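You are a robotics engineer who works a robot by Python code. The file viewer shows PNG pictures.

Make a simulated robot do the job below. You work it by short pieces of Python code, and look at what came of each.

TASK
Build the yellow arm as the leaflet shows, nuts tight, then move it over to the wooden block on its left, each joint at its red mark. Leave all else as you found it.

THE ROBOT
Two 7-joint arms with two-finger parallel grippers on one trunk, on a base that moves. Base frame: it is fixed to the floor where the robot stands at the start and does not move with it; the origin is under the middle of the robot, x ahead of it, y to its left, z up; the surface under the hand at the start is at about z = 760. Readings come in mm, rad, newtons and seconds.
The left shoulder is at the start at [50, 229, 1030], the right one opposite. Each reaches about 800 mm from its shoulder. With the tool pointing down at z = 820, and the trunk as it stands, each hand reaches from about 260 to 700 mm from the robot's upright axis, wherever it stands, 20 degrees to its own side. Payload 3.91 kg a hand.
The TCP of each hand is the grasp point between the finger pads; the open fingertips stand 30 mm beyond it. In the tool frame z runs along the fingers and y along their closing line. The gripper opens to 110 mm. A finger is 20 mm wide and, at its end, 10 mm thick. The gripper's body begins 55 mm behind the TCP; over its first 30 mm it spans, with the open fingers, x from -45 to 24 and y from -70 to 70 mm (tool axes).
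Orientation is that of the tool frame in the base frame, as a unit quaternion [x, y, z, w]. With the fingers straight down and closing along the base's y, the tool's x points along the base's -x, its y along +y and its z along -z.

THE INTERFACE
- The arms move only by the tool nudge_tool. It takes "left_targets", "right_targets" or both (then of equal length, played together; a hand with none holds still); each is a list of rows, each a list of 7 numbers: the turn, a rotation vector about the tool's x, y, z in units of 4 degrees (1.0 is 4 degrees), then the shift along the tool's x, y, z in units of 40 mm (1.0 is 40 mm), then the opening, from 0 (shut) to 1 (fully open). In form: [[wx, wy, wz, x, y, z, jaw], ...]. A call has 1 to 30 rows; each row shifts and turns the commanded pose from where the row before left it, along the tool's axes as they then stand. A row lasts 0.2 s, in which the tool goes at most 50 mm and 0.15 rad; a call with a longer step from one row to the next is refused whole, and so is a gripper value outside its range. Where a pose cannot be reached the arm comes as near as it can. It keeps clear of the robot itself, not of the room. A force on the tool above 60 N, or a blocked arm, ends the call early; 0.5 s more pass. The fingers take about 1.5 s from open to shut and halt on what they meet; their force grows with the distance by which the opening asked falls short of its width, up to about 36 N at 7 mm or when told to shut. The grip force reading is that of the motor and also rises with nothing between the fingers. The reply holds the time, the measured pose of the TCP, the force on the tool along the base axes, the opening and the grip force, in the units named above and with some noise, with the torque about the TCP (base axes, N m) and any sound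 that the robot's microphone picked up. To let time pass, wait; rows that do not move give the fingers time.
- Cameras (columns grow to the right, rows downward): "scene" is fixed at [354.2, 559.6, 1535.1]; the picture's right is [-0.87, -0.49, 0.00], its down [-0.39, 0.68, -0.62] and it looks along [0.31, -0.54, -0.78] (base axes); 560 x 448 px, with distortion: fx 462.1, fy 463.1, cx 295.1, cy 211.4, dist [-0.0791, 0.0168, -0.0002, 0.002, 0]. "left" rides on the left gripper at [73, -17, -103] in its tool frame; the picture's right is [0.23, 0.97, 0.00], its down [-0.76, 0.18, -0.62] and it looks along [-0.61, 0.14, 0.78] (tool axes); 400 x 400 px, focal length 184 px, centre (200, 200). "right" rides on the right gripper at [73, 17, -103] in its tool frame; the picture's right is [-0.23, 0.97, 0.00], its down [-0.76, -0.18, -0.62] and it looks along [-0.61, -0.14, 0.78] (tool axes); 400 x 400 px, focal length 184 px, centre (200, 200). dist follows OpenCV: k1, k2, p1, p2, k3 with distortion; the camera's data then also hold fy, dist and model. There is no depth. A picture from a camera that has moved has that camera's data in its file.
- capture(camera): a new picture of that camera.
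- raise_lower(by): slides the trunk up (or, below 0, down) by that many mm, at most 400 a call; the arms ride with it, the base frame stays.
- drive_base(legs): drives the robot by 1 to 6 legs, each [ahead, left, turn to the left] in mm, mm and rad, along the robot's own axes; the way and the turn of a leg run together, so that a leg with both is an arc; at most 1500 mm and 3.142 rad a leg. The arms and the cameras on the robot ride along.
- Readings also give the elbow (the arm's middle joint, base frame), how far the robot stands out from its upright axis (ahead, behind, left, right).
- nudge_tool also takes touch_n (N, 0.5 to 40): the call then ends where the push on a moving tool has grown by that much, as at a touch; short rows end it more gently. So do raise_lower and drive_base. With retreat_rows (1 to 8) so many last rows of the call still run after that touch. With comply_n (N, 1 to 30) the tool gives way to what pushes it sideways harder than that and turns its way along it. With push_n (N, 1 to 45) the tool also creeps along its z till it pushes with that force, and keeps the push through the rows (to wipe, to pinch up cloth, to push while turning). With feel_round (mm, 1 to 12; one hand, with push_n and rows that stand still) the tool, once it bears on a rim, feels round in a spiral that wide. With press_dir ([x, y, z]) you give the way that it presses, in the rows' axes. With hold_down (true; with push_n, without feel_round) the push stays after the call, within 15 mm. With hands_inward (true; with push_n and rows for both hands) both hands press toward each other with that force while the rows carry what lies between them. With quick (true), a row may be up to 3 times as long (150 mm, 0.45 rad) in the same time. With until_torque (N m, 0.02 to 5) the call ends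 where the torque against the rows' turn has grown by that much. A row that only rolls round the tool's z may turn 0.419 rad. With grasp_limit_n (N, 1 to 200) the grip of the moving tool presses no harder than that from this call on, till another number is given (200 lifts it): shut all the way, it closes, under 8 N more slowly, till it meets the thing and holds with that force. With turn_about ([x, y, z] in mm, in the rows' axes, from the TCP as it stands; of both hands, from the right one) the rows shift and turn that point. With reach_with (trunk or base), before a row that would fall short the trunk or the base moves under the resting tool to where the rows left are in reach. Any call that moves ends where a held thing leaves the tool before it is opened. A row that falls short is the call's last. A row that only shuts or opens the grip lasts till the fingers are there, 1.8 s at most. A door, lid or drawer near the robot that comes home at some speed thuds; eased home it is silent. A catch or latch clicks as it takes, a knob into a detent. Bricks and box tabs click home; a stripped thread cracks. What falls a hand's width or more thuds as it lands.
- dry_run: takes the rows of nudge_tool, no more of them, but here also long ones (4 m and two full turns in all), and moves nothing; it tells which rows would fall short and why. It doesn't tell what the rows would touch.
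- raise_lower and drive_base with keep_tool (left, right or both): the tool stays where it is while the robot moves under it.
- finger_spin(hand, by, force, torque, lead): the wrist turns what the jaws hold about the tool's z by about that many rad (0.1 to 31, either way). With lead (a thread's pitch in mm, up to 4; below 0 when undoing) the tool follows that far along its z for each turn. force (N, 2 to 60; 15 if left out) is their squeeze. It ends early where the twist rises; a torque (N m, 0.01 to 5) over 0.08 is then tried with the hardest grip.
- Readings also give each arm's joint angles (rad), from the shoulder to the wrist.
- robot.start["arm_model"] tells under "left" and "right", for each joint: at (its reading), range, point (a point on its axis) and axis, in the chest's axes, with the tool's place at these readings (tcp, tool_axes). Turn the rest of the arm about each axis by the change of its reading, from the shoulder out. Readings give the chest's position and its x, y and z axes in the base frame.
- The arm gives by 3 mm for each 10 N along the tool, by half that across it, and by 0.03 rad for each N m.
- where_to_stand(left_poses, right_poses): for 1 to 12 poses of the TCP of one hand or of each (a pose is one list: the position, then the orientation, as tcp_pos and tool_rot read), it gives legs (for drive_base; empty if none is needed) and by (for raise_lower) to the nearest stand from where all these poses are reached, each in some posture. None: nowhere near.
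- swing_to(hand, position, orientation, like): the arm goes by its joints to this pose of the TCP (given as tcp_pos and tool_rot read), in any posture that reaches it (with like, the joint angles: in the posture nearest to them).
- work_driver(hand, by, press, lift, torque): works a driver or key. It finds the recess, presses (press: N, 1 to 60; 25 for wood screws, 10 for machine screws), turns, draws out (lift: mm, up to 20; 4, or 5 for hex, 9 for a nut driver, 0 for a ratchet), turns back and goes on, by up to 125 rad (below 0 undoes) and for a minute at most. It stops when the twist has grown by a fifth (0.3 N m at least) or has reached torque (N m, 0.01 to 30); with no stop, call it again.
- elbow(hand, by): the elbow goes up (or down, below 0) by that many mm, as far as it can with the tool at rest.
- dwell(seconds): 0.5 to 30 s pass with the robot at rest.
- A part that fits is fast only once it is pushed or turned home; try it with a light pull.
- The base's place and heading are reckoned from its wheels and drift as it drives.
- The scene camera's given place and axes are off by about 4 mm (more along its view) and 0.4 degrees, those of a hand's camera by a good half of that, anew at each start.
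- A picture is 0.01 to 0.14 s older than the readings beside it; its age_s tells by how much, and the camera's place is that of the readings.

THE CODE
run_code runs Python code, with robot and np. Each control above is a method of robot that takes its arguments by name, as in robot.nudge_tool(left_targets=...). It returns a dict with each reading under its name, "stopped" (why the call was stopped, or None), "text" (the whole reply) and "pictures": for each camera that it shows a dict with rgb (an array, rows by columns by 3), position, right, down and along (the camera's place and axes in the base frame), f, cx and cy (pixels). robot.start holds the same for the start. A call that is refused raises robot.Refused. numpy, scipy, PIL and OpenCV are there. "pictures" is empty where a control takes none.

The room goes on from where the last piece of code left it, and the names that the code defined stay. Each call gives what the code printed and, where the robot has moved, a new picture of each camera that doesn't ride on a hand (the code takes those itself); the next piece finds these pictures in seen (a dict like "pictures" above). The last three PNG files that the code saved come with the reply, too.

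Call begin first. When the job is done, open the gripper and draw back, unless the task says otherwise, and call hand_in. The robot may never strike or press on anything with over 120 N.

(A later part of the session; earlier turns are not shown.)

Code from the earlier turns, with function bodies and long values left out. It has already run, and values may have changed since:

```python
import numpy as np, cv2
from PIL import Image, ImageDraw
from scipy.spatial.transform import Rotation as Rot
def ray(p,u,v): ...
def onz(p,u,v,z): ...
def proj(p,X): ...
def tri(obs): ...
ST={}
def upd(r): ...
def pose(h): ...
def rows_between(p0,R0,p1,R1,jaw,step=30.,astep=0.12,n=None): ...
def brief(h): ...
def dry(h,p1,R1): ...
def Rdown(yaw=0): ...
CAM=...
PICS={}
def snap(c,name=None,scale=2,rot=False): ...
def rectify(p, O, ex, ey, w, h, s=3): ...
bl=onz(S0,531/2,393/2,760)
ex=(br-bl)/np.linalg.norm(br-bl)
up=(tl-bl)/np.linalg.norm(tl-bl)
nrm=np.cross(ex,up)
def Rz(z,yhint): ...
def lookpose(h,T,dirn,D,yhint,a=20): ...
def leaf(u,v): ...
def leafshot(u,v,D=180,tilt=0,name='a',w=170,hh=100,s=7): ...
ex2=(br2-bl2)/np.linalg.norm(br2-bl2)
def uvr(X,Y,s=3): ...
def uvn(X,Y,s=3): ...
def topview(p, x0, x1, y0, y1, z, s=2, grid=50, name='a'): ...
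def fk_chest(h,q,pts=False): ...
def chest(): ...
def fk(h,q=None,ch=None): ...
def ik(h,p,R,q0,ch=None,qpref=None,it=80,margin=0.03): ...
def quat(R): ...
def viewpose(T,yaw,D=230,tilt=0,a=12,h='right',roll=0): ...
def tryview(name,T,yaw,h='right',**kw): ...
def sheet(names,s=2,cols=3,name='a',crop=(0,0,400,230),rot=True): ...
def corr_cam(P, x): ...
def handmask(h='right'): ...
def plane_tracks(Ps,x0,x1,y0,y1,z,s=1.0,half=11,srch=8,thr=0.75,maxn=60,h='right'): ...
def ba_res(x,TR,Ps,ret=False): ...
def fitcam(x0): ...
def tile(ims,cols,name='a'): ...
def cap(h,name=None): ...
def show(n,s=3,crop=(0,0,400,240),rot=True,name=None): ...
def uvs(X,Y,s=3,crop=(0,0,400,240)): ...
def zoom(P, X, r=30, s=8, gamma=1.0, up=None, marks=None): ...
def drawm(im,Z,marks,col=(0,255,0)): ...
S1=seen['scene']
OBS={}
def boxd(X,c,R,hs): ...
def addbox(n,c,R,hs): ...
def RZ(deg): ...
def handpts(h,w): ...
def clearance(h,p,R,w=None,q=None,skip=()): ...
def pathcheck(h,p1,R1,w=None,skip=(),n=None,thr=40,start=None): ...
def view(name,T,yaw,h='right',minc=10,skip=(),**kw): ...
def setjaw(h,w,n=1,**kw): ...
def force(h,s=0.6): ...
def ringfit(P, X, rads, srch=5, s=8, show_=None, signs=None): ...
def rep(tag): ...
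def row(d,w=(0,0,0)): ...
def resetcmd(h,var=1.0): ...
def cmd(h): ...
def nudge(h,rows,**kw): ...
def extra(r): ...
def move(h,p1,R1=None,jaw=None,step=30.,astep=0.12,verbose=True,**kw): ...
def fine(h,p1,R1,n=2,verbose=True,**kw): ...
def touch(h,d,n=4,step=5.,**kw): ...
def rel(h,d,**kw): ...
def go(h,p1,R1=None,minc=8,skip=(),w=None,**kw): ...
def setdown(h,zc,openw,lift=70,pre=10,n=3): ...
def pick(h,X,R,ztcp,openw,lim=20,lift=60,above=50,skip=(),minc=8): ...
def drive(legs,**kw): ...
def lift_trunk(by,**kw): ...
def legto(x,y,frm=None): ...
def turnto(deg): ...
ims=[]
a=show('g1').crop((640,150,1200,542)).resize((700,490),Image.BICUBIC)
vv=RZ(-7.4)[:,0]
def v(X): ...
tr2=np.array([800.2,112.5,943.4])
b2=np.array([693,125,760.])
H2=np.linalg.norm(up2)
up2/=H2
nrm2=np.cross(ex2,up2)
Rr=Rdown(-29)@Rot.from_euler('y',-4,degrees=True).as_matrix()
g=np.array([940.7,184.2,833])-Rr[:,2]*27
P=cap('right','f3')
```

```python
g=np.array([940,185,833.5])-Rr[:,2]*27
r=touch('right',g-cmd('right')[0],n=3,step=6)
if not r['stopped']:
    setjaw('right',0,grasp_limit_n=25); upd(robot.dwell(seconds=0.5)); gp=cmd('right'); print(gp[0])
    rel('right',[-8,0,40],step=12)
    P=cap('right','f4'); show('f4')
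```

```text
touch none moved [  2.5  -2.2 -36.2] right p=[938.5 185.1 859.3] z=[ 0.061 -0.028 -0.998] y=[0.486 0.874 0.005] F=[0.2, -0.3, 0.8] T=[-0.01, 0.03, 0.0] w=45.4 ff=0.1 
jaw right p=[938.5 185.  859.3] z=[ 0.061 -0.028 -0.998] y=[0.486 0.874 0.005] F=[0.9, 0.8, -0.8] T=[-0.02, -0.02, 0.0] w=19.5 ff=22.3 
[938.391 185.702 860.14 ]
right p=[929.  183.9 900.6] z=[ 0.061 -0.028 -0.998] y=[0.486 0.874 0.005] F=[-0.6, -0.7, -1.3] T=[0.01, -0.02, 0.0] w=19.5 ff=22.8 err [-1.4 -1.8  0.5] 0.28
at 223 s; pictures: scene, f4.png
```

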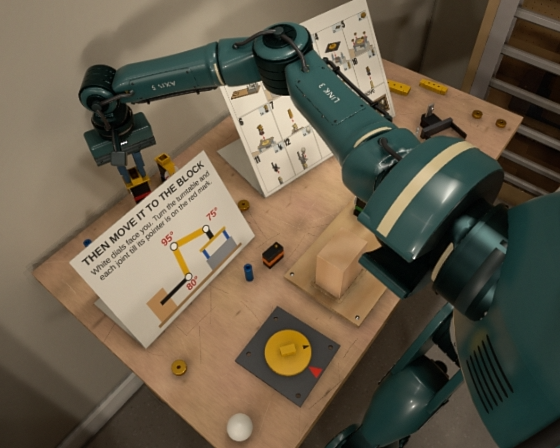

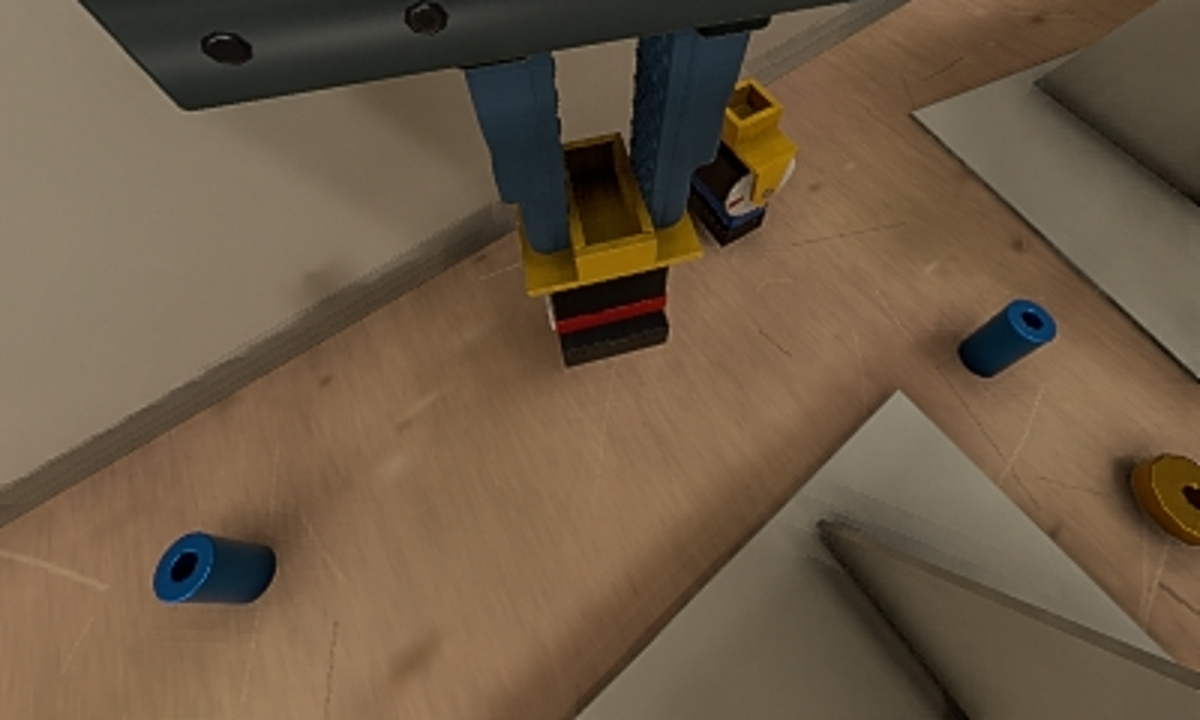

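```python
def tiltR(yaw,t): return Rdown(yaw)@Rot.from_euler('y',-t,degrees=True).as_matrix()
go('right',[910,190,1000],Rr)
go('right',[895,200,1080],tiltR(-29,14))
go('right',[700,290,1080],tiltR(-29,14))
go('right',[640,285,960],tiltR(-29,4))
print(ST['right_joint angles'],ST['right_elbow'])
P=cap('right','f5'); show('f5')
```

```text
right p=[ 908.9  191.1 1001.9] z=[ 0.061 -0.028 -0.998] y=[0.486 0.874 0.005] F=[0.3, -0.8, 0.0] T=[-0.01, 0.0, 0.01] w=19.5 ff=22.3 err [-1.1  1.1  1.9] 0.34 
   near {'wall': (34, 'body', np.float64(0.2))}
right p=[ 893.5  201.  1079.4] z=[ 0.215 -0.121 -0.969] y=[ 0.486  0.874 -0.002] F=[-0.1, -0.8, -1.1] T=[-0.03, 0.0, 0.0] w=19.5 ff=22.8 err [-1.5  1.  -0.6] 0.29 
right p=[ 702.6  287.9 1079.2] z=[ 0.213 -0.121 -0.97 ] y=[ 0.486  0.874 -0.002] F=[-0.4, 0.3, -0.7] T=[-0.03, 0.01, 0.01] w=19.5 ff=22.3 err [ 2.6 -2.1 -0.8] 0.21 
right p=[641.  284.8 960.4] z=[ 0.063 -0.035 -0.997] y=[0.488 0.873 0.   ] F=[-0.7, -0.3, -1.4] T=[-0.05, -0.01, -0.01] w=19.5 ff=22.6 err [ 1.  -0.2  0.4] 0.26 
[0.983, 2.199, -1.127, 2.436, -1.452, 1.321, -1.073] [599.2, 3.5, 1229.9]
at 228 s; pictures: scene, f5.png
```

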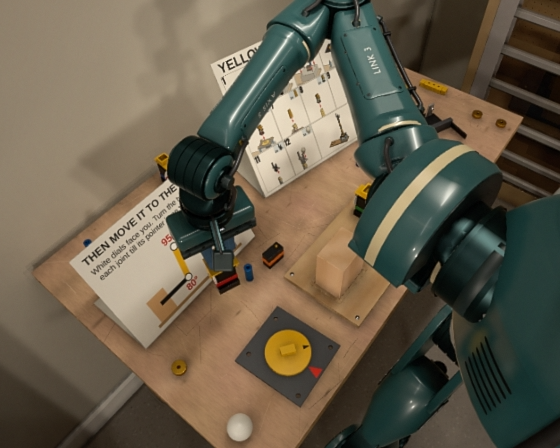

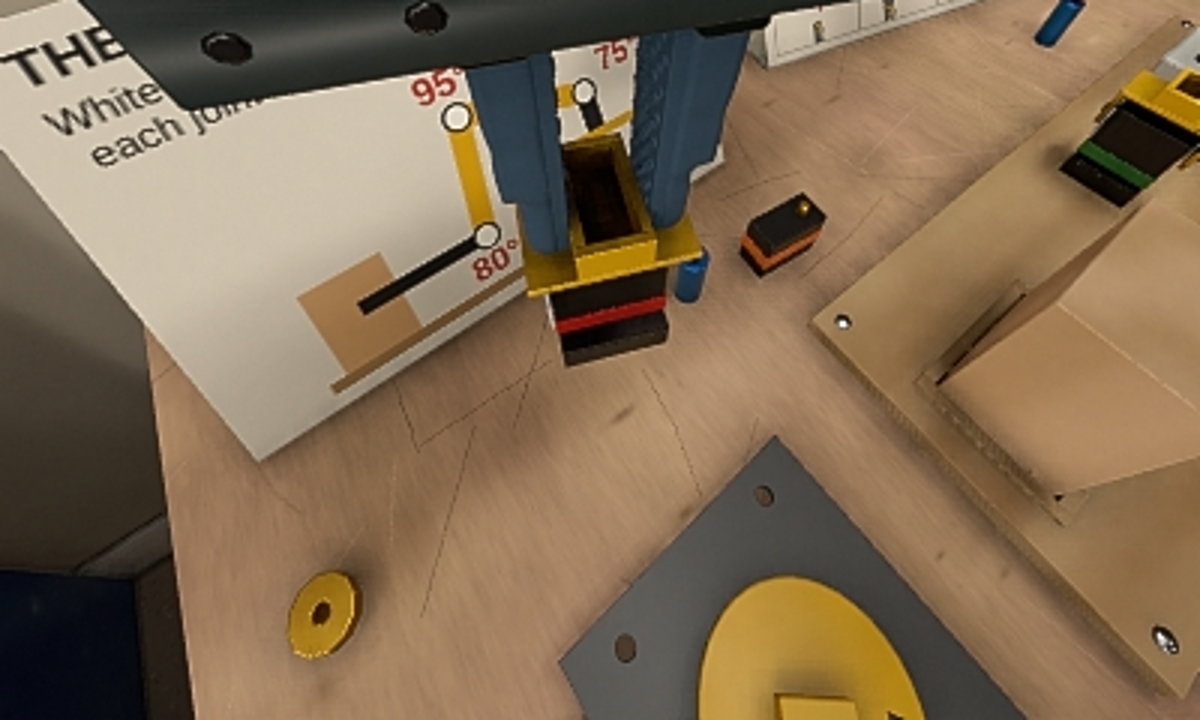

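```python
go('right',[648,285,900],tiltR(-29,4))
setdown('right',860,45,lift=90)
addbox('red',[650,284,800],RZ(-29),[19,24,40])
go('right',[700,280,1030],tiltR(-20,8),verbose=False)
go('right',[880,150,1030],tiltR(-10,4))
go('right',[930,110,930],tiltR(-10,4))
P=cap('right','b1'); show('b1')
topview(P,910,980,60,140,840,s=10,grid=10)
```

```text
right p=[646.8 284.6 899.8] z=[ 0.063 -0.037 -0.997] y=[ 0.486  0.874 -0.002] F=[-0.7, -0.8, -0.4] T=[0.01, 0.01, 0.0] w=19.5 ff=22.4 err [-1.2 -0.4 -0.2] 0.23 
touch stopped in row 10 (right hand): the force on the tool change moved [  0.8   2.  -10.2] right p=[647.2 286.3 859. ] z=[ 0.061 -0.036 -0.997] y=[ 0.483  0.876 -0.002] F=[-0.2, 0.7, -0.7] T=[0.04, -0.06, -0.01] w=19.5 ff=21.9 
jaw right p=[647.2 286.3 859. ] z=[ 0.061 -0.036 -0.997] y=[ 0.483  0.876 -0.002] F=[0.4, 0.3, -0.2] T=[-0.03, 0.0, -0.02] w=45.3 ff=0.1 
right p=[648.3 285.2 949.4] z=[ 0.061 -0.036 -0.997] y=[ 0.483  0.876 -0.002] F=[0.7, -0.1, 0.9] T=[0.0, 0.02, 0.05] w=45.3 ff=0.0 err [ 1.1 -1.1  0.4] 0.17 
right p=[ 881.3  150.6 1027.6] z=[ 0.067 -0.012 -0.998] y=[0.175 0.985 0.   ] F=[-0.5, -0.7, 0.5] T=[-0.03, 0.02, -0.01] w=45.3 ff=0.1 err [ 1.3  0.6 -2.4] 0.13 
right p=[931.4 108.8 930.2] z=[ 0.067 -0.01  -0.998] y=[0.175 0.985 0.002] F=[-0.5, -0.4, 0.4] T=[0.0, -0.01, -0.02] w=45.3 ff=0.1 err [ 1.4 -1.2  0.2] 0.18
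at 240 s; pictures: scene, b1.png, a.png
```

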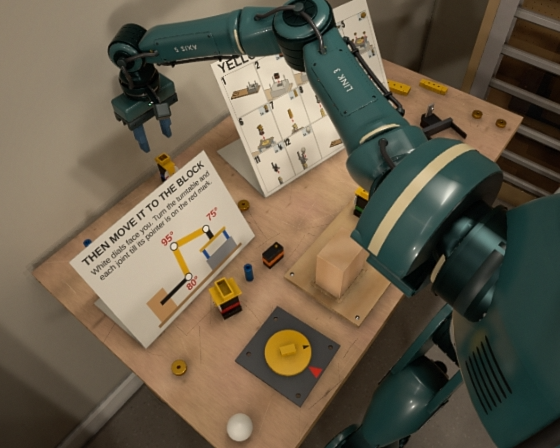

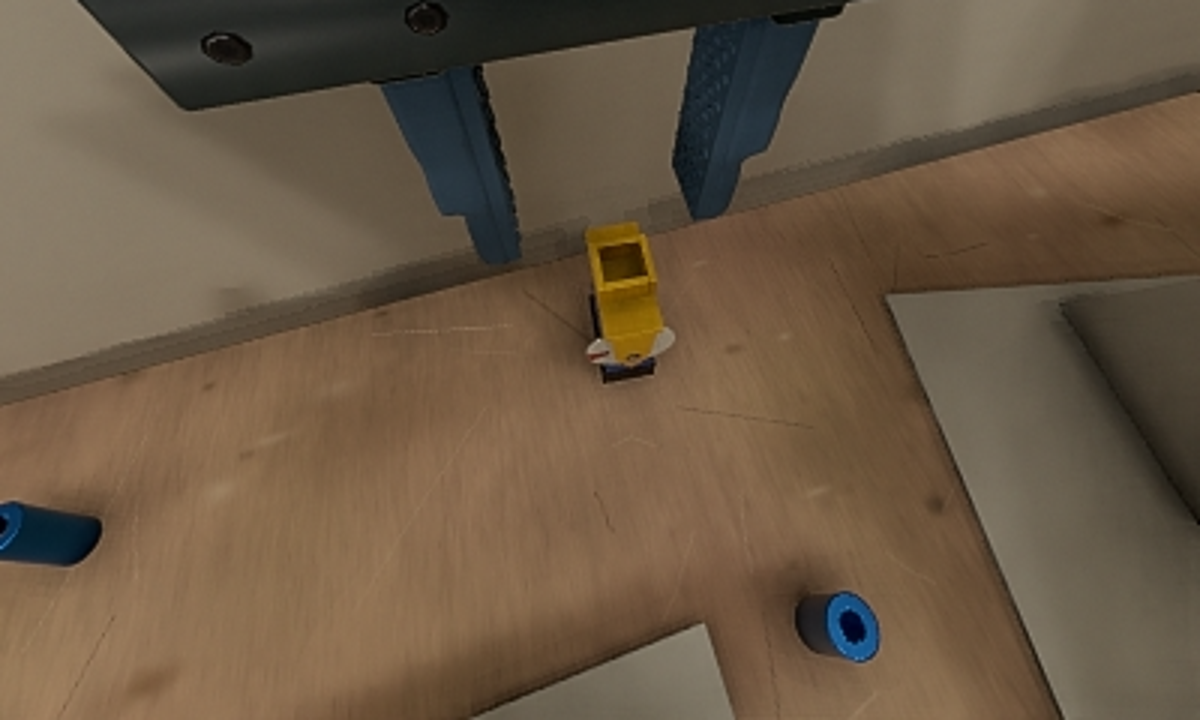

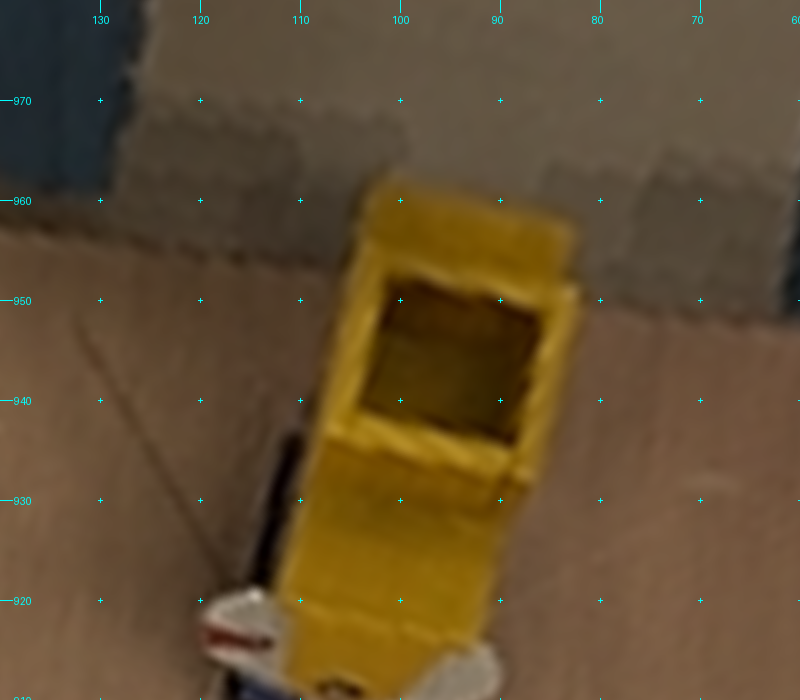

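```python
del OBS['blue']
Rb=tiltR(-14,4)
g=np.array([943.5,95.3,832])-Rb[:,2]*24
go('right',g-Rb[:,2]*35,Rb); fine('right',g-Rb[:,2]*35,Rb)
c=pathcheck('right',g,Rb)[0]; print(c)
assert all(v[0]>10 for v in c.values())
r=touch('right',g-cmd('right')[0],n=3,step=6); assert not r['stopped']
setjaw('right',0,grasp_limit_n=25); upd(robot.dwell(seconds=0.5)); gp=cmd('right'); print(gp[0])
rel('right',[-8,0,40],step=12)
P=cap('right','b2'); show('b2')
```

```text
right p=[939.6  95.4 891.1] z=[ 0.065 -0.014 -0.998] y=[0.236 0.972 0.002] F=[0.0, -0.1, 0.2] T=[-0.01, 0.02, 0.0] w=45.3 ff=0.0 err [ 0.1 -0.9  0.2] 0.4 
   near {'wall': (24, 'body', np.float64(1.0))}
fine right p=[939.6  95.4 891.1] z=[ 0.065 -0.014 -0.998] y=[0.236 0.972 0.002] F=[0.0, -0.1, 0.2] T=[-0.01, 0.02, 0.0] w=45.3 ff=0.0 err [ 0.1 -0.9  0.2] 0.4
{'leaf2': (24, 'cam', np.float64(1.0)), 'wall': (21, 'body', np.float64(1.0))}
touch none moved [  2.2  -0.4 -35.1] right p=[941.8  95.  856. ] z=[ 0.067 -0.014 -0.998] y=[0.238 0.971 0.002] F=[0.2, 0.1, -0.1] T=[-0.01, -0.02, -0.02] w=45.3 ff=0.1 
jaw right p=[942.2  94.6 856.1] z=[ 0.067 -0.014 -0.998] y=[0.242 0.97  0.002] F=[-0.6, 0.1, -0.5] T=[-0.01, 0.03, -0.01] w=21.9 ff=23.2 
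[941.859  95.547 855.955]
right p=[933.4  95.5 897. ] z=[ 0.067 -0.014 -0.998] y=[0.242 0.97  0.002] F=[0.7, 0.3, -0.7] T=[-0.02, 0.0, -0.01] w=21.9 ff=23.0 err [-0.5 -0.   1. ] 0.14
at 245 s; pictures: scene, b2.png
```

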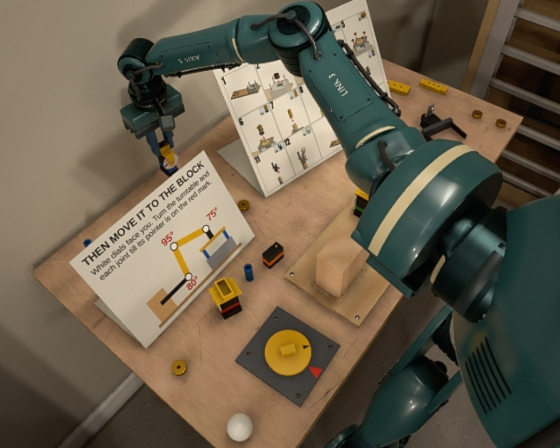

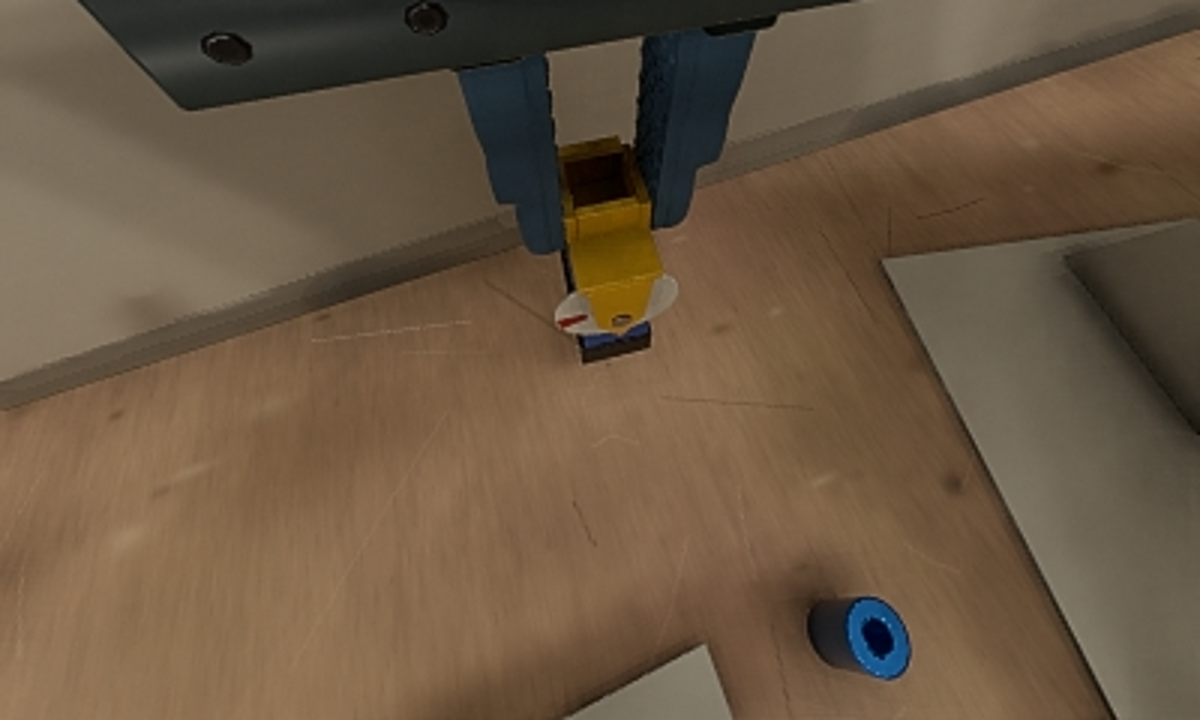

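```python
go('right',[915,120,1000],Rb,verbose=False)
go('right',[890,170,1075],tiltR(-14,14),verbose=False)
go('right',[700,330,1075],tiltR(-25,14),verbose=False)
go('right',[660,355,1000],tiltR(-60,4),verbose=False)
go('right',[648,358,930],tiltR(-112,4))
setdown('right',856,45,lift=95)
addbox('blue',[648,356,800],RZ(-22),[12,24,40])
go('right',[700,355,1030],tiltR(-40,8),verbose=False)
go('right',[910,330,1020],tiltR(-8,4))
go('right',[945,326,890],tiltR(-8,4),jaw=40/110)
P=cap('right','s4'); show('s4')
C,im=ringfit(P,[958,324,800],[3.2,7.8],s=16,show_='a'); print(C)
```

```text
right p=[648.2 356.7 930. ] z=[-0.026 -0.068 -0.997] y=[ 0.926 -0.378  0.001] F=[-0.3, -0.1, -1.3] T=[-0.02, -0.01, -0.05] w=21.9 ff=23.9 err [ 0.2 -1.3  0. ] 0.3 
touch stopped in row 8 (right hand): the force on the tool changed moved [-1.4  0.9 -8. ] right p=[647.9 358.5 856.8] z=[-0.026 -0.068 -0.997] y=[ 0.926 -0.376  0.001] F=[0.2, -0.6, 0.6] T=[0.03, 0.01, 0.01] w=21.9 ff=23.3 
jaw right p=[647.8 358.6 856.8] z=[-0.026 -0.068 -0.997] y=[ 0.926 -0.376  0.001] F=[-0.1, 0.6, 0.8] T=[0.0, 0.01, 0.0] w=44.6 ff=0.1 
right p=[647.7 358.9 952.4] z=[-0.027 -0.067 -0.997] y=[ 0.926 -0.376 -0.   ] F=[0.7, -0.5, 0.9] T=[0.05, 0.02, 0.0] w=44.6 ff=0.1 err [-0.2  0.4  0.6] 0.1 
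right p=[ 912.2  332.2 1018.7] z=[ 0.069 -0.011 -0.998] y=[ 0.14   0.99  -0.001] F=[0.4, -0.6, -0.7] T=[0.02, 0.02, -0.01] w=44.6 ff=0.1 err [ 2.2  2.2 -1.3] 0.08 
right p=[945.9 324.  889.6] z=[ 0.069 -0.011 -0.998] y=[ 0.14   0.99  -0.001] F=[-0.7, -0.9, 0.8] T=[-0.03, -0.02, 0.02] w=39.6 ff=0.1 err [ 0.9 -2.  -0.4] 0.08 
   near {'leaf2': (26, 'cam', np.float64(1.0))}
[958.5 325.5 800. ]
at 265 s; pictures: scene, s4.png, a.png
```

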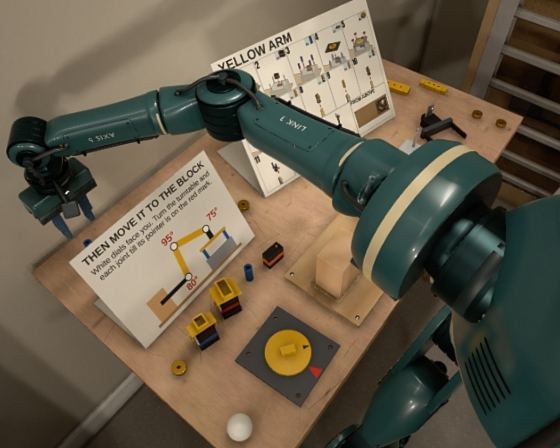

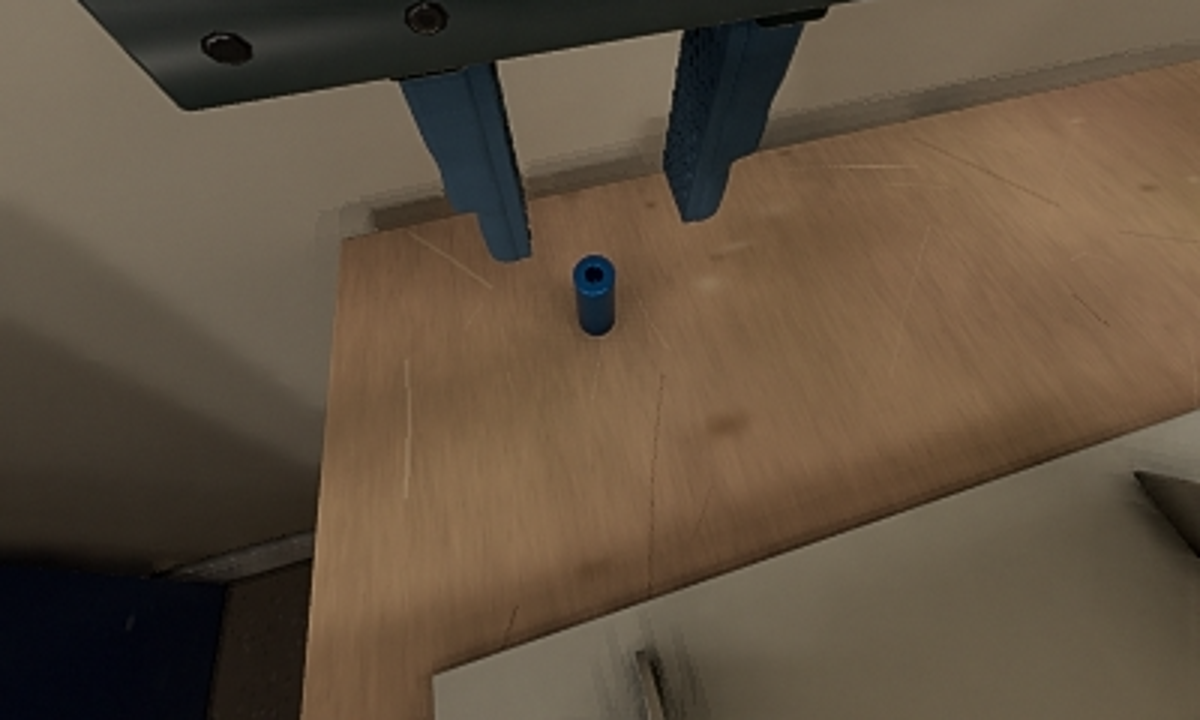

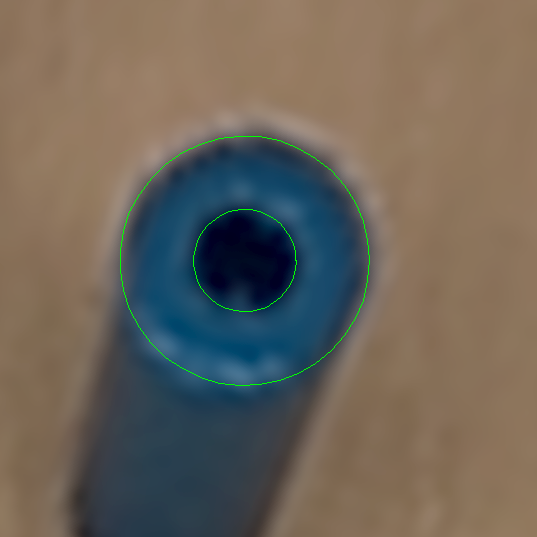

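```python
del OBS['spL']
Rs=tiltR(-8,-2)
gp=pick('right',[961.5,325.2],Rs,813,40,above=60,lift=0)
print(clearance('right',*pose('right'),q=ST['right_joint angles']))
rel('right',[0,0,60],step=15)
P=cap('right','s5'); show('s5')
```

```text
touch none moved [ -0.9  -0.3 -60.2] right p=[961.  323.8 813.7] z=[-0.034  0.002 -0.999] y=[ 0.144  0.99  -0.002] F=[-0.5, 0.8, -0.2] T=[0.03, 0.02, 0.0] w=39.6 ff=0.0 
fine right p=[961.  323.8 813.6] z=[-0.034  0.002 -0.999] y=[ 0.144  0.99  -0.002] F=[-0.6, 0.0, 0.6] T=[-0.01, 0.01, 0.0] w=39.6 ff=0.0 err [-0.5 -1.4  0.6] 0.3
jaw right p=[961.5 323.  813.3] z=[-0.036  0.004 -0.999] y=[ 0.136  0.991 -0.   ] F=[-0.5, -0.9, 0.0] T=[-0.01, 0.02, -0.01] w=14.7 ff=17.1 
{'leaf1': (227, 'upper'), 'leaf2': (23, 'cam'), 'table': (23, 'finger'), 'wall': (25, 'wrist'), 'base': (319, 'upper'), 'block': (176, 'upper'), 'green': (266, 'upper'), 'sp1': (393, 'upper'), 'bench': (463, 'upper'), 'bottle': (564, 'upper'), 'red': (164, 'upper'), 'blue': (192, 'upper')}
right p=[961.8 324.4 873.8] z=[-0.038  0.007 -0.999] y=[0.136 0.991 0.001] F=[-0.7, -0.1, 0.7] T=[-0.04, -0.02, 0.01] w=14.7 ff=17.5 err [ 0.3 -0.8  0.8] 0.29
at 273 s; pictures: scene, s5.png
```

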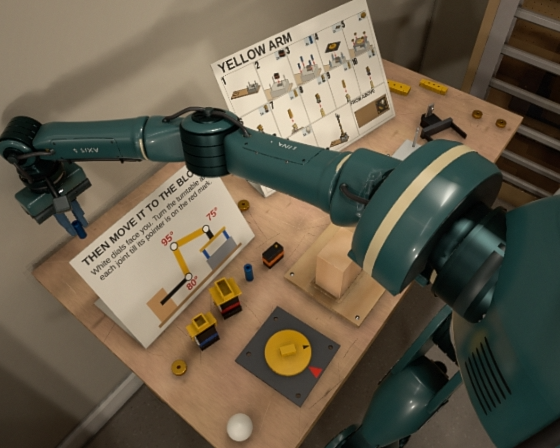

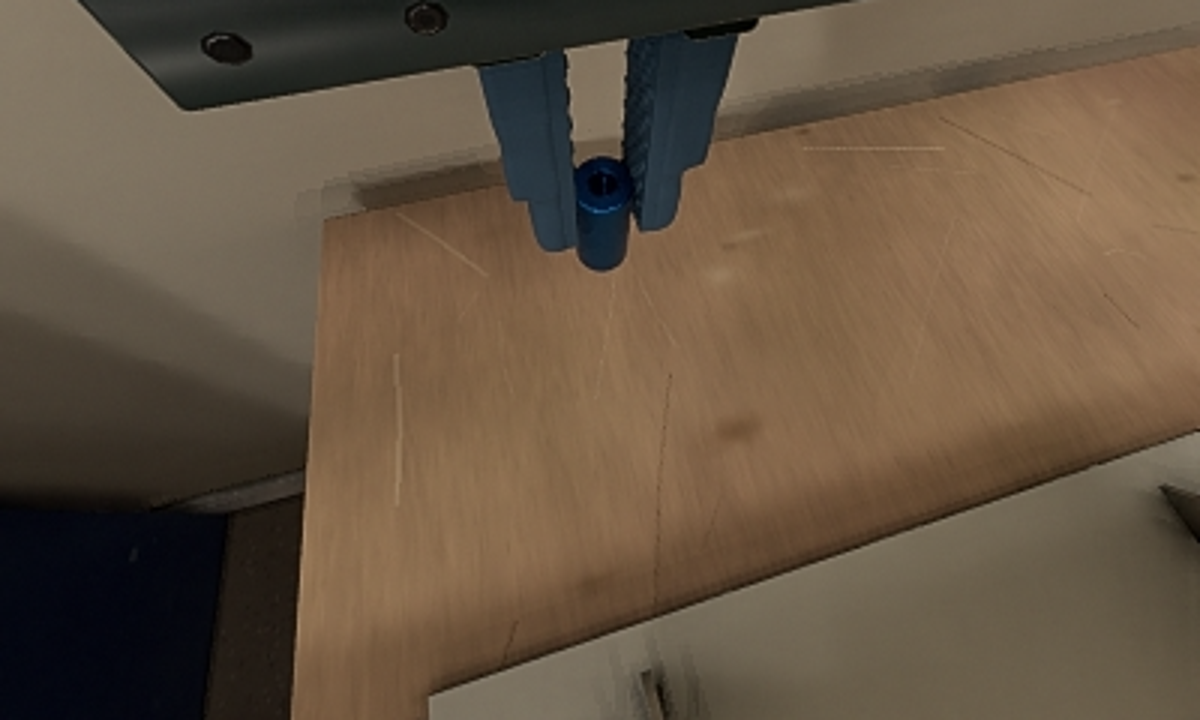

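```python
addbox('servo',[634,155,779],RZ(0),[22,22,20]); addbox('sp2',[652,214,780],RZ(0),[8,8,20])
go('right',[940,322,1030],tiltR(-8,3),verbose=False)
go('right',[720,200,1030],tiltR(-20,0),verbose=False)
print(ST['right_joint angles'],ST['right_elbow'])
go('right',[665,50,950],tiltR(-30,-2))
print(ST['right_joint angles'],ST['right_elbow'])
setdown('right',813,40,lift=90)
addbox('sp3',[*pose('right')[0][:2],780],RZ(0),[8,8,20])
print(ST['right_joint angles'],ST['right_elbow'])
P=cap('right','s6'); show('s6')
```

```text
[1.047, 2.452, -1.14, 2.114, -1.194, 1.431, -1.813] [535.5, -36.7, 1250.9]
Traceback (most recent call last):
  File "code53", line 6, in <module>
    go('right',[665,50,950],tiltR(-30,-2))
    ~~^^^^^^^^^^^^^^^^^^^^^^^^^^^^^^^^^^^^
RuntimeError: right hand would fall short: row 3, 4 (row 3: joint 2, 6 at its end (1 is at the shoulder); short by 41.0 mm and 0.035 rad; another posture of the arm reaches the last pose; with reach_with the robot looks for a place from which the rows are in reach)
at 277 s; pictures: scene
```

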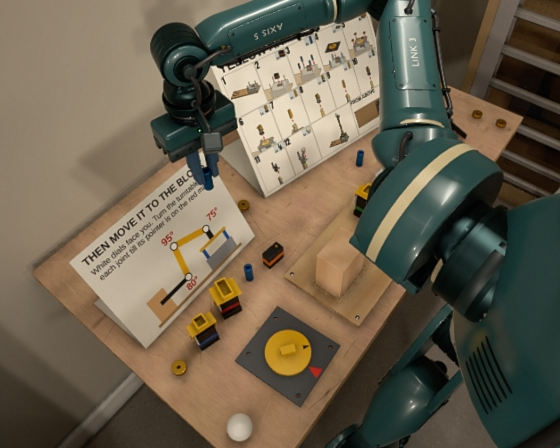

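```python
drive([turnto(22)])
print(brief('right'),ST['right_joint angles'],ST['right_elbow'])
print(brief('left'),ST['left_elbow'])
P=cap('right','s6'); show('s6')
```

```text
drive None [158.9, 237.2, 0.393] [423.0, 295.0, 564.0, 586.0] 
right p=[ 495.2 -211.7 1029.9] z=[ 0.003 -0.002 -1.   ] y=[0.937 0.35  0.002] F=[0.5, -0.6, 0.0] T=[0.04, -0.02, -0.02] w=14.7 ff=16.9 [1.047, 2.45, -1.138, 2.112, -1.194, 1.433, -1.813] [197.3, -225.9, 1254.5]
left p=[ 363.2  679.4 1138.2] z=[ 0.196  0.679 -0.708] y=[-0.96   0.28   0.002] F=[-0.1, 0.6, -0.4] T=[0.0, 0.0, -0.03] w=109.9 ff=0.1 [110.8, 759.7, 1237.8]
at 279 s; pictures: scene, s6.png
```

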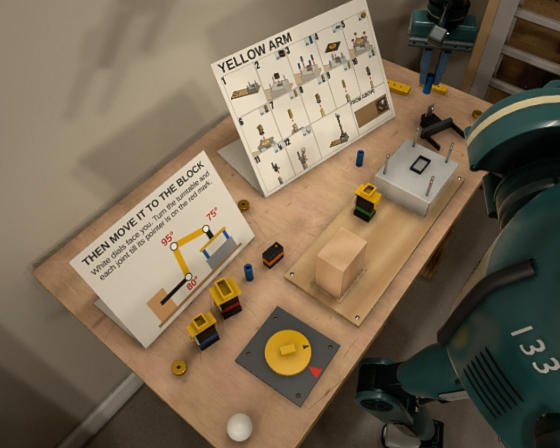

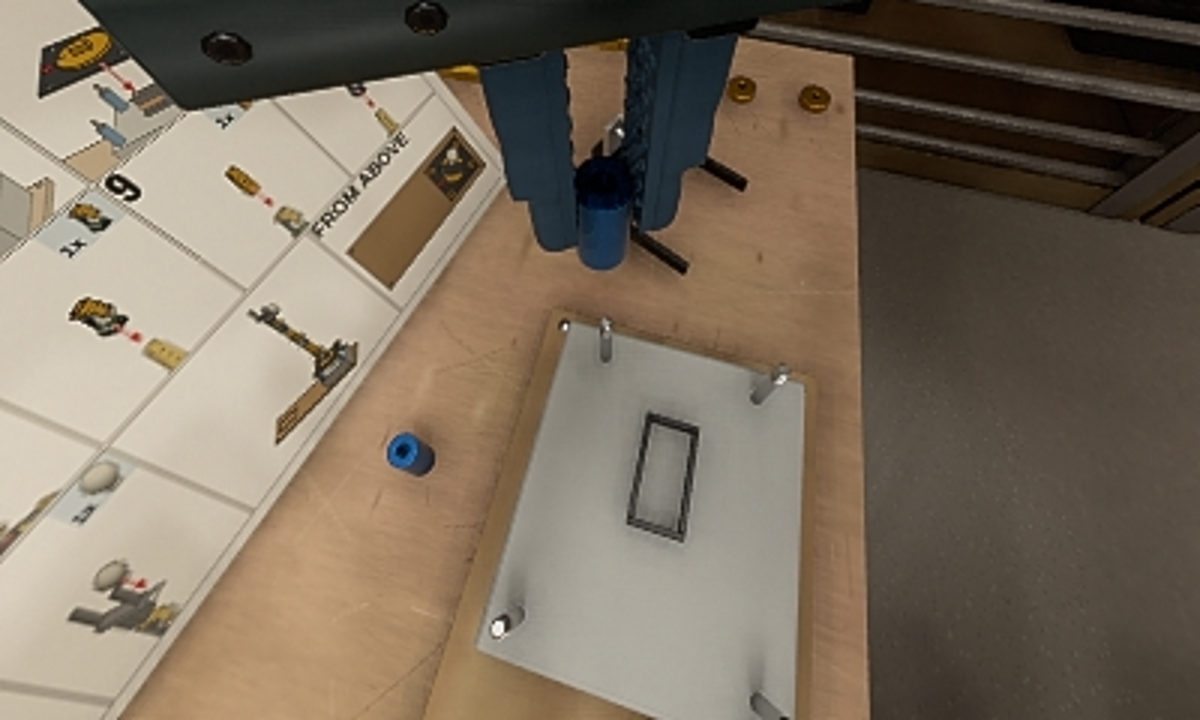

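```python
P=PICS['s6']
print('FL',onz(P,*uvs(498,627),874),'NR',onz(P,*uvs(783,369),874),'pocket',np.mean([onz(P,*uvs(*a),823) for a in((650,413),(700,427),(684,542),(627,524))],0),'sp1',onz(P,*uvs(405,451),800))
go('right',[620,-95,950],tiltR(-110,-2),verbose=False)
go('right',[622,-95,930],tiltR(-187,-2))
setdown('right',813,40,lift=100)
addbox('sp3',[*pose('right')[0][:2],780],RZ(0),[8,8,20])
print(ST['right_joint angles'],ST['right_elbow'])
go('right',[640,-40,1000],Rdown(-100),verbose=False)
go('right',[760,60,1010],Rdown(-30))
P=cap('right','s7'); show('s7')
```

```text
FL [ 520.883 -111.952  874.   ] NR [ 417.32  -209.878  874.   ] pocket [ 461.955 -170.132  823.   ] sp1 [ 595.182 -164.778  800.   ]
right p=[624.6 -92.9 931.1] z=[ 0.036 -0.002 -0.999] y=[-0.122 -0.993 -0.002] F=[-0.4, 0.5, 0.0] T=[0.02, -0.01, -0.01] w=14.7 ff=16.3 err [2.6 2.1 1.1] 0.14 
touch stopped in row 9 (right hand): the force on the tool changed moved [  0.    1.6 -10.6] right p=[622.7 -93.2 812.3] z=[ 0.036 -0.004 -0.999] y=[-0.122 -0.993 -0.   ] F=[0.2, -0.9, 1.3] T=[0.0, 0.01, 0.02] w=14.7 ff=16.9 
jaw right p=[622.8 -93.1 812.3] z=[ 0.036 -0.004 -0.999] y=[-0.122 -0.993 -0.   ] F=[0.0, 0.4, -0.3] T=[-0.01, -0.02, -0.03] w=39.8 ff=0.0 
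right p=[623.1 -92.4 913.7] z=[ 0.038 -0.004 -0.999] y=[-0.12  -0.993 -0.   ] F=[1.0, -0.2, -0.1] T=[0.03, 0.0, 0.02] w=39.8 ff=0.0 err [0.4 0.8 1.4] 0.15 
[0.571, 1.873, -0.857, 2.051, -1.485, 1.197, 0.778] [378.6, -248.2, 1202.5]
right p=[ 759.7   60.5 1010.2] z=[-0.006 -0.    -1.   ] y=[ 0.497  0.868 -0.003] F=[-0.4, 1.2, 0.2] T=[0.0, 0.02, -0.02] w=39.8 ff=0.0 err [-0.3  0.5  0.2] 0.42
at 296 s; pictures: scene, s7.png
```

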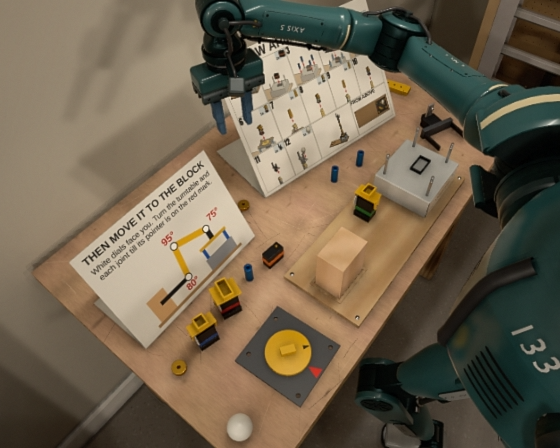

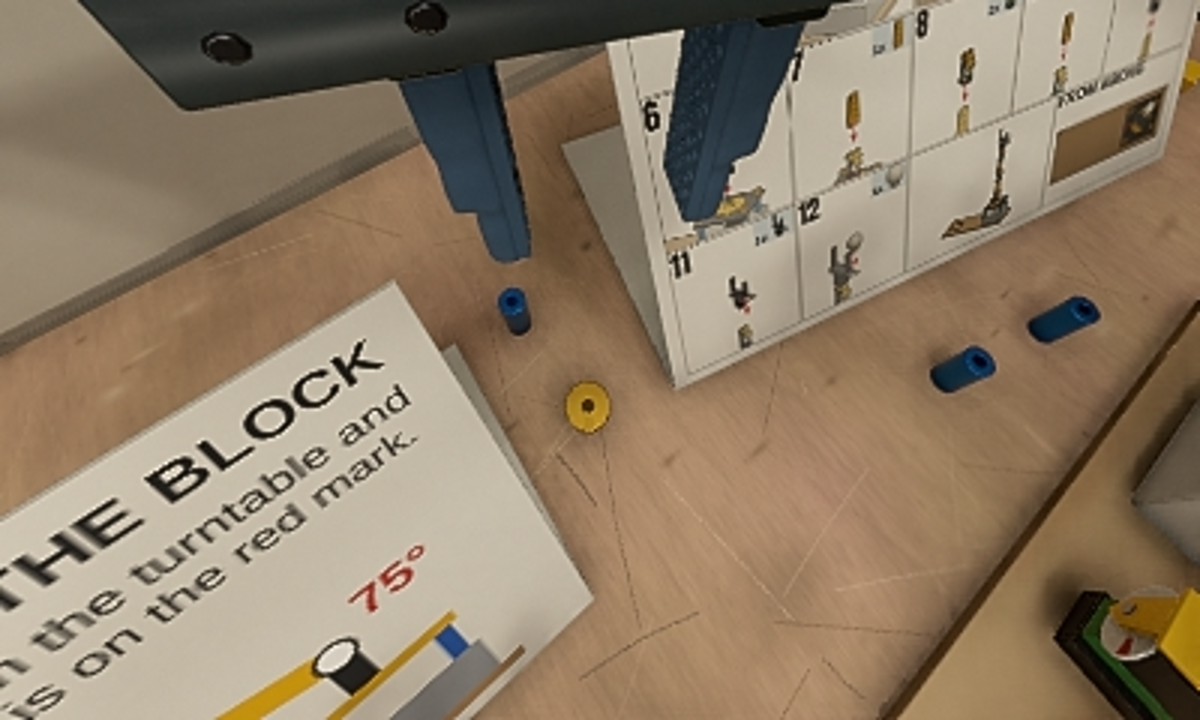

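```python
P=PICS['s7']
spM=ringfit(P,onz(P,*uvs(512,299),800),[3.2,7.8])[0]; nut2=ringfit(P,onz(P,*uvs(588,406),770),[3,12.6])[0]; print(spM,nut2)
print('leaf1 bl',onz(P,*uvs(677,388),760),'leaf2 br',onz(P,*uvs(593,600),760),'leaf2 tr',onz(P,*uvs(396,282),943.4),'leaf1 foot',onz(P,*uvs(562,145),760),'leaf2 foot',onz(P,*uvs(455,345),760))
def search(G,depth,w,yaws,tilts,skip=('table',),h='right',lift=(0,30,60,100,150)):
    out=[]
    for yaw in yaws:
        for t in tilts:
            R=tiltR(yaw,t); p=np.array(G)-R[:,2]*depth
            m=min(min((v[0],k,v[1]) for k,v in clearance(h,p+[0,0,s],R,w,None,skip).items()) for s in lift)
            out.append((m,yaw,t))
    return sorted(out,reverse=True)
print(search([*spM[:2],790],22,36,range(-350,20,10),(-20,-10,0,10,20,30))[:12])
print(search([*spM[:2],790],22,36,range(-350,20,10),(0,))[:5])
print(search([*nut2[:2],765],27,42,range(-350,20,10),(0,))[:8])
```

```text
[822.     72.125 800.   ] [756.86   72.745 770.   ]
leaf1 bl [729.613  26.944 760.   ] leaf2 br [693.576 126.937 760.   ] leaf2 tr [798.952 113.674 943.4  ] leaf1 foot [909.497 -37.127 760.   ] leaf2 foot [839.133 109.468 760.   ]
[((8, 'leaf1', 'wrist'), -100, -10), ((8, 'leaf1', 'body'), -110, -10), ((7, 'leaf1', 'body'), -180, 30), ((5, 'leaf1', 'body'), -190, 30), ((3, 'leaf2', 'body'), -170, 30), ((3, 'leaf1', 'body'), -190, 20), ((3, 'leaf1', 'body'), -200, 30), ((3, 'leaf1', 'body'), -200, 20), ((3, 'leaf1', 'body'), -200, 10), ((2, 'leaf2', 'cam'), -90, -10), ((1, 'leaf2', 'body'), -180, 20), ((1, 'leaf2', 'body'), -300, 10)]
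[((-4, 'leaf2', 'wrist'), 10, 0), ((-4, 'leaf2', 'wrist'), 0, 0), ((-4, 'leaf2', 'wrist'), -90, 0), ((-4, 'leaf2', 'wrist'), -100, 0), ((-4, 'leaf2', 'wrist'), -110, 0)]
[((-3, 'leaf2', 'wrist'), 10, 0), ((-3, 'leaf2', 'wrist'), 0, 0), ((-3, 'leaf2', 'wrist'), -10, 0), ((-3, 'leaf2', 'wrist'), -20, 0), ((-3, 'leaf2', 'wrist'), -40, 0), ((-3, 'leaf2', 'wrist'), -60, 0), ((-3, 'leaf2', 'wrist'), -70, 0), ((-3, 'leaf2', 'wrist'), -150, 0)]
at 296 s; pictures: none, as the robot has not moved
```

```python
def boxlines(c,R,hs):
    L=[]
    for ax in range(3):
        o=[i for i in range(3) if i!=ax]
        for s1 in(-1,1):
            for s2 in(-1,1):
                a=np.zeros(3); a[o[0]]=s1;a[o[1]]=s2; b=a.copy(); a[ax]=-1;b[ax]=1
                L.append([c+R@(a*hs),c+R@(b*hs)])
    return L
def handboxes(h,w):
    c=CAM[h][0]; B=[]
    for s in(-1,1):
        B.append(('finger',np.array([0,s*(w/2+5),20]),np.eye(3),np.array([10,5,10])))
        B.append(('finger',np.array([0,s*(w/2+8.5),-22]),np.eye(3),np.array([11,8.5,33])))
    B.append(('body',np.array([-10.5,0,-70]),np.eye(3),np.array([34.5,70,15])))
    B.append(('body2',np.array([-8,0,-102]),np.eye(3),np.array([37,70,18])))
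    M=CAM[h][1].T
    B.append(('cam',c-M[:,2]*14,M,np.array([19,19,15])))
    B.append(('bracket',np.array([58,c[1]*.8,-135]),np.eye(3),np.array([26,12,16])))
    return B
ims=[]
for yaw,pp in((-30,[760,60,1010]),(-120,[560,150,1050]),(-210,[560,150,1050])):
    go('right',pp,Rdown(yaw),verbose=False)
    Sx=robot.capture(camera='scene')['pictures']['scene']; p,R=pose('right')
    L=[]
    for n,c,Rb,hs in handboxes('right',40): L+=boxlines(p+R@c,R@Rb,hs)
    for z in(-130,-190): L.append([p+R@np.array([42*np.cos(t),42*np.sin(t),z]) for t in np.linspace(0,6.29,20)])
    im,_=zoom(Sx,p+R@np.array([0,0,-100]),r=140,s=1.8); ims.append(im)
    im,_=zoom(Sx,p+R@np.array([0,0,-100]),r=140,s=1.8,marks=L); ims.append(im)
tile(ims[0::2]+ims[1::2],3)
```

```text
at 303 s; pictures: scene, a.png
```

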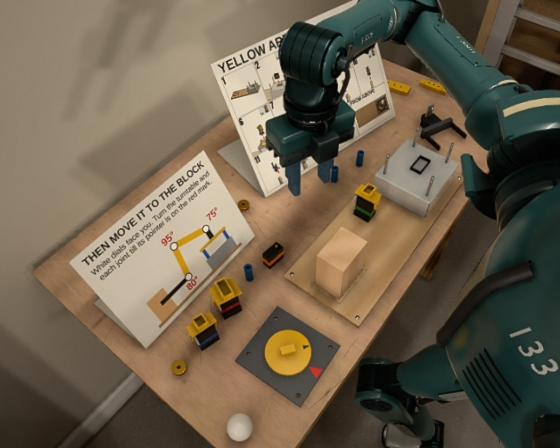

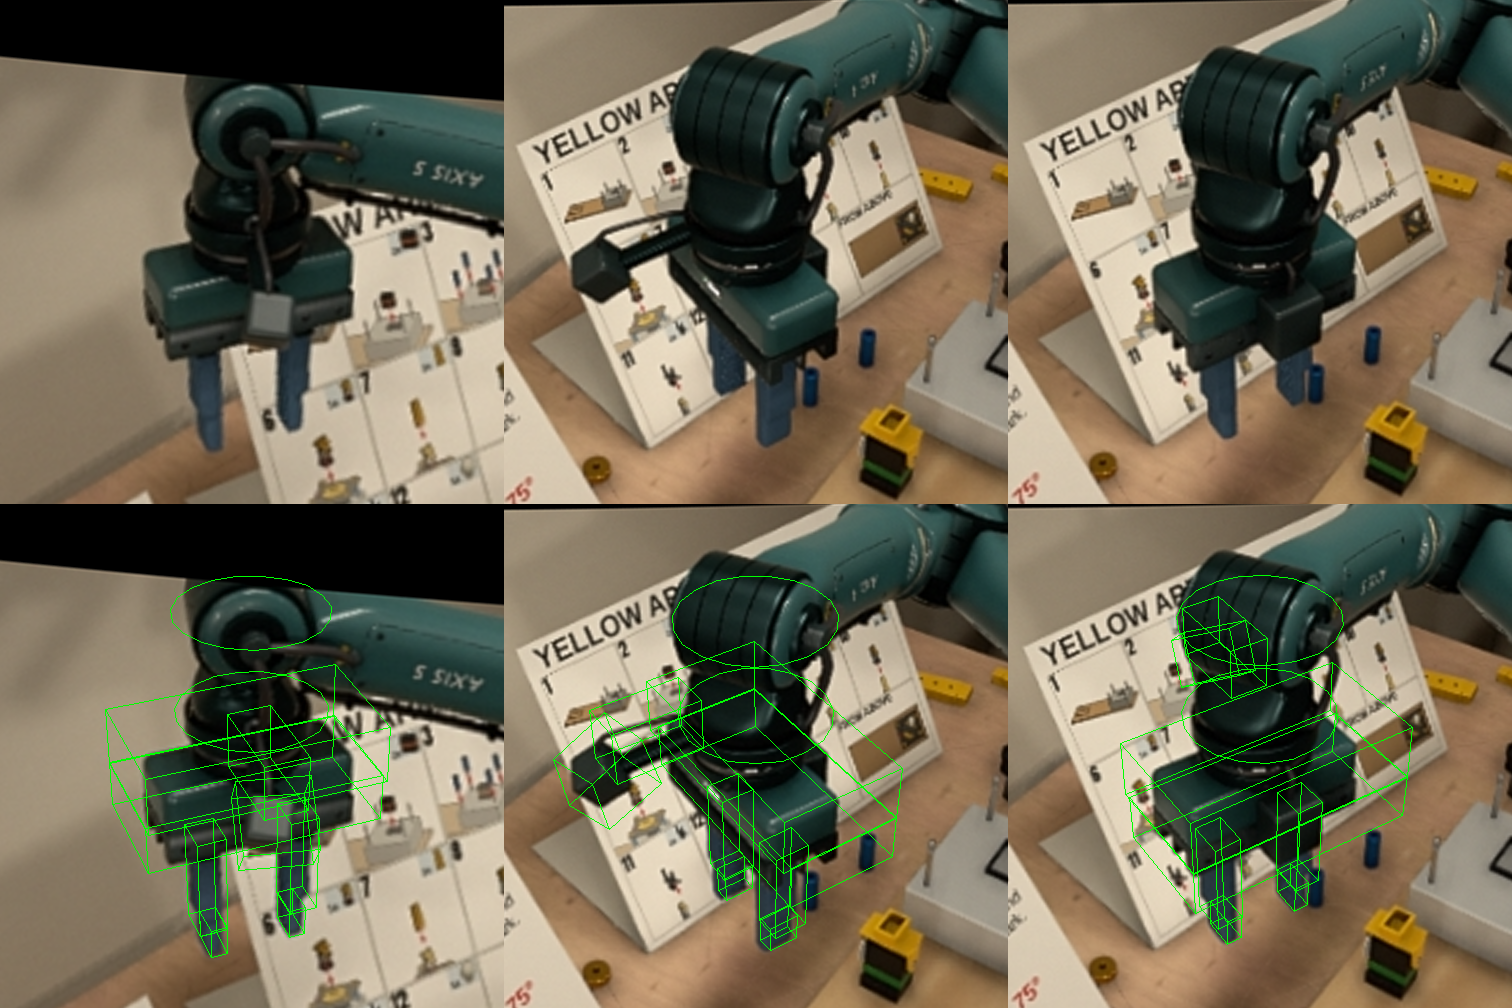

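```python
lib13=r'''
def _surf(c,M,hs,d=7):
    g=[np.linspace(-a,a,max(2,int(np.ceil(2*a/d))+1)) for a in hs]
    P=np.stack(np.meshgrid(*g,indexing='ij'),-1).reshape(-1,3)
    P=P[(np.abs(np.abs(P)-hs)<1e-6).any(1)]
    return c+P@M.T
_HC={}
def handpts(h,w):
    key=(h,int(round(w)))
    if key in _HC: return _HC[key]
    I=np.eye(3); c=CAM[h][0]; M=CAM[h][1].T; L=[]
    def add(c,M,hs,l): P=_surf(np.array(c,float),M,np.array(hs,float)); L.append(np.c_[P,np.zeros(len(P)),np.full(len(P),l)])
    for s in(-1,1):
        add([0,s*(w/2+5),20],I,[10,5,10],0); add([0,s*(w/2+8),-25],I,[11,8,35],0)
    add([0,0,-80],I,[25,59,25],1); add([-34,0,-80],I,[11,16,25],1)
    add(c-M[:,2]*11,M,[14,14,14],3); add([50,c[1]*.7,-122],I,[22,8,10],3)
    L.append(np.array([[0,0,z,r,2] for z,r in((-115,37),(-130,38),(-150,42),(-170,47),(-190,48))],float))
    _HC[key]=np.vstack(L); return _HC[key]
'''
open('lib13.py','w').write(lib13); exec(lib13)
addbox('leaf1',bl+[-3.5,3,0]+ex*210+up*150,np.stack([ex,up,nrm],1),[211,152,2.5])
addbox('leaf2',np.array([799,113.7,943.4])-ex2*150-up2*H2/2,np.stack([ex2,up2,nrm2],1),[151,H2/2+1,2.5])
P=PICS['f2']; a=onz(P,*uvs(737,357),762); b=onz(P,*uvs(945,341),762); print('strut',a,b)
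addbox('strut2',[765,185,820],RZ(-7.4),[60,12,60])
print(search([*spM[:2],790],22,34,range(-350,20,10),(-20,-15,-10,-5,0,10,20))[:10])
print(search([*nut2[:2],765],27,42,range(-350,20,10),(-10,-5,0,5,10,20))[:10])
print(search([*nut2[:2],765],27,42,range(-350,20,10),(0,))[:5])
```

```text
strut [836.791 169.564 762.   ] [712.486 185.281 762.   ]
[((18, 'leaf1', 'body'), -90, -5), ((17, 'leaf2', 'finger'), -180, 20), ((17, 'leaf1', 'body'), -190, 20), ((16, 'leaf2', 'body'), -100, -5), ((15, 'leaf1', 'body'), -200, 20), ((15, 'leaf1', 'body'), -200, 10), ((14, 'leaf2', 'body'), 10, -20), ((14, 'leaf2', 'body'), -170, 20), ((14, 'leaf2', 'body'), -350, -20), ((14, 'leaf1', 'body'), -190, 10)]
[((14, 'leaf2', 'body'), -270, 10), ((14, 'leaf2', 'body'), -280, 10), ((7, 'leaf2', 'body'), -280, 5), ((7, 'leaf1', 'body'), -290, 10), ((6, 'leaf2', 'body'), -270, 5), ((6, 'leaf2', 'body'), -290, 5), ((6, 'leaf2', 'body'), -340, 20), ((5, 'leaf1', 'body'), -330, 20), ((4, 'leaf2', 'cam'), -70, -5), ((4, 'leaf2', 'body'), -260, 5)]
[((-1, 'leaf2', 'body'), -70, 0), ((-1, 'leaf2', 'body'), -280, 0), ((-1, 'leaf2', 'body'), -310, 0), ((-2, 'leaf2', 'cam'), -80, 0), ((-2, 'leaf2', 'cam'), -90, 0)]
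at 303 s; pictures: none, as the robot has not moved
```

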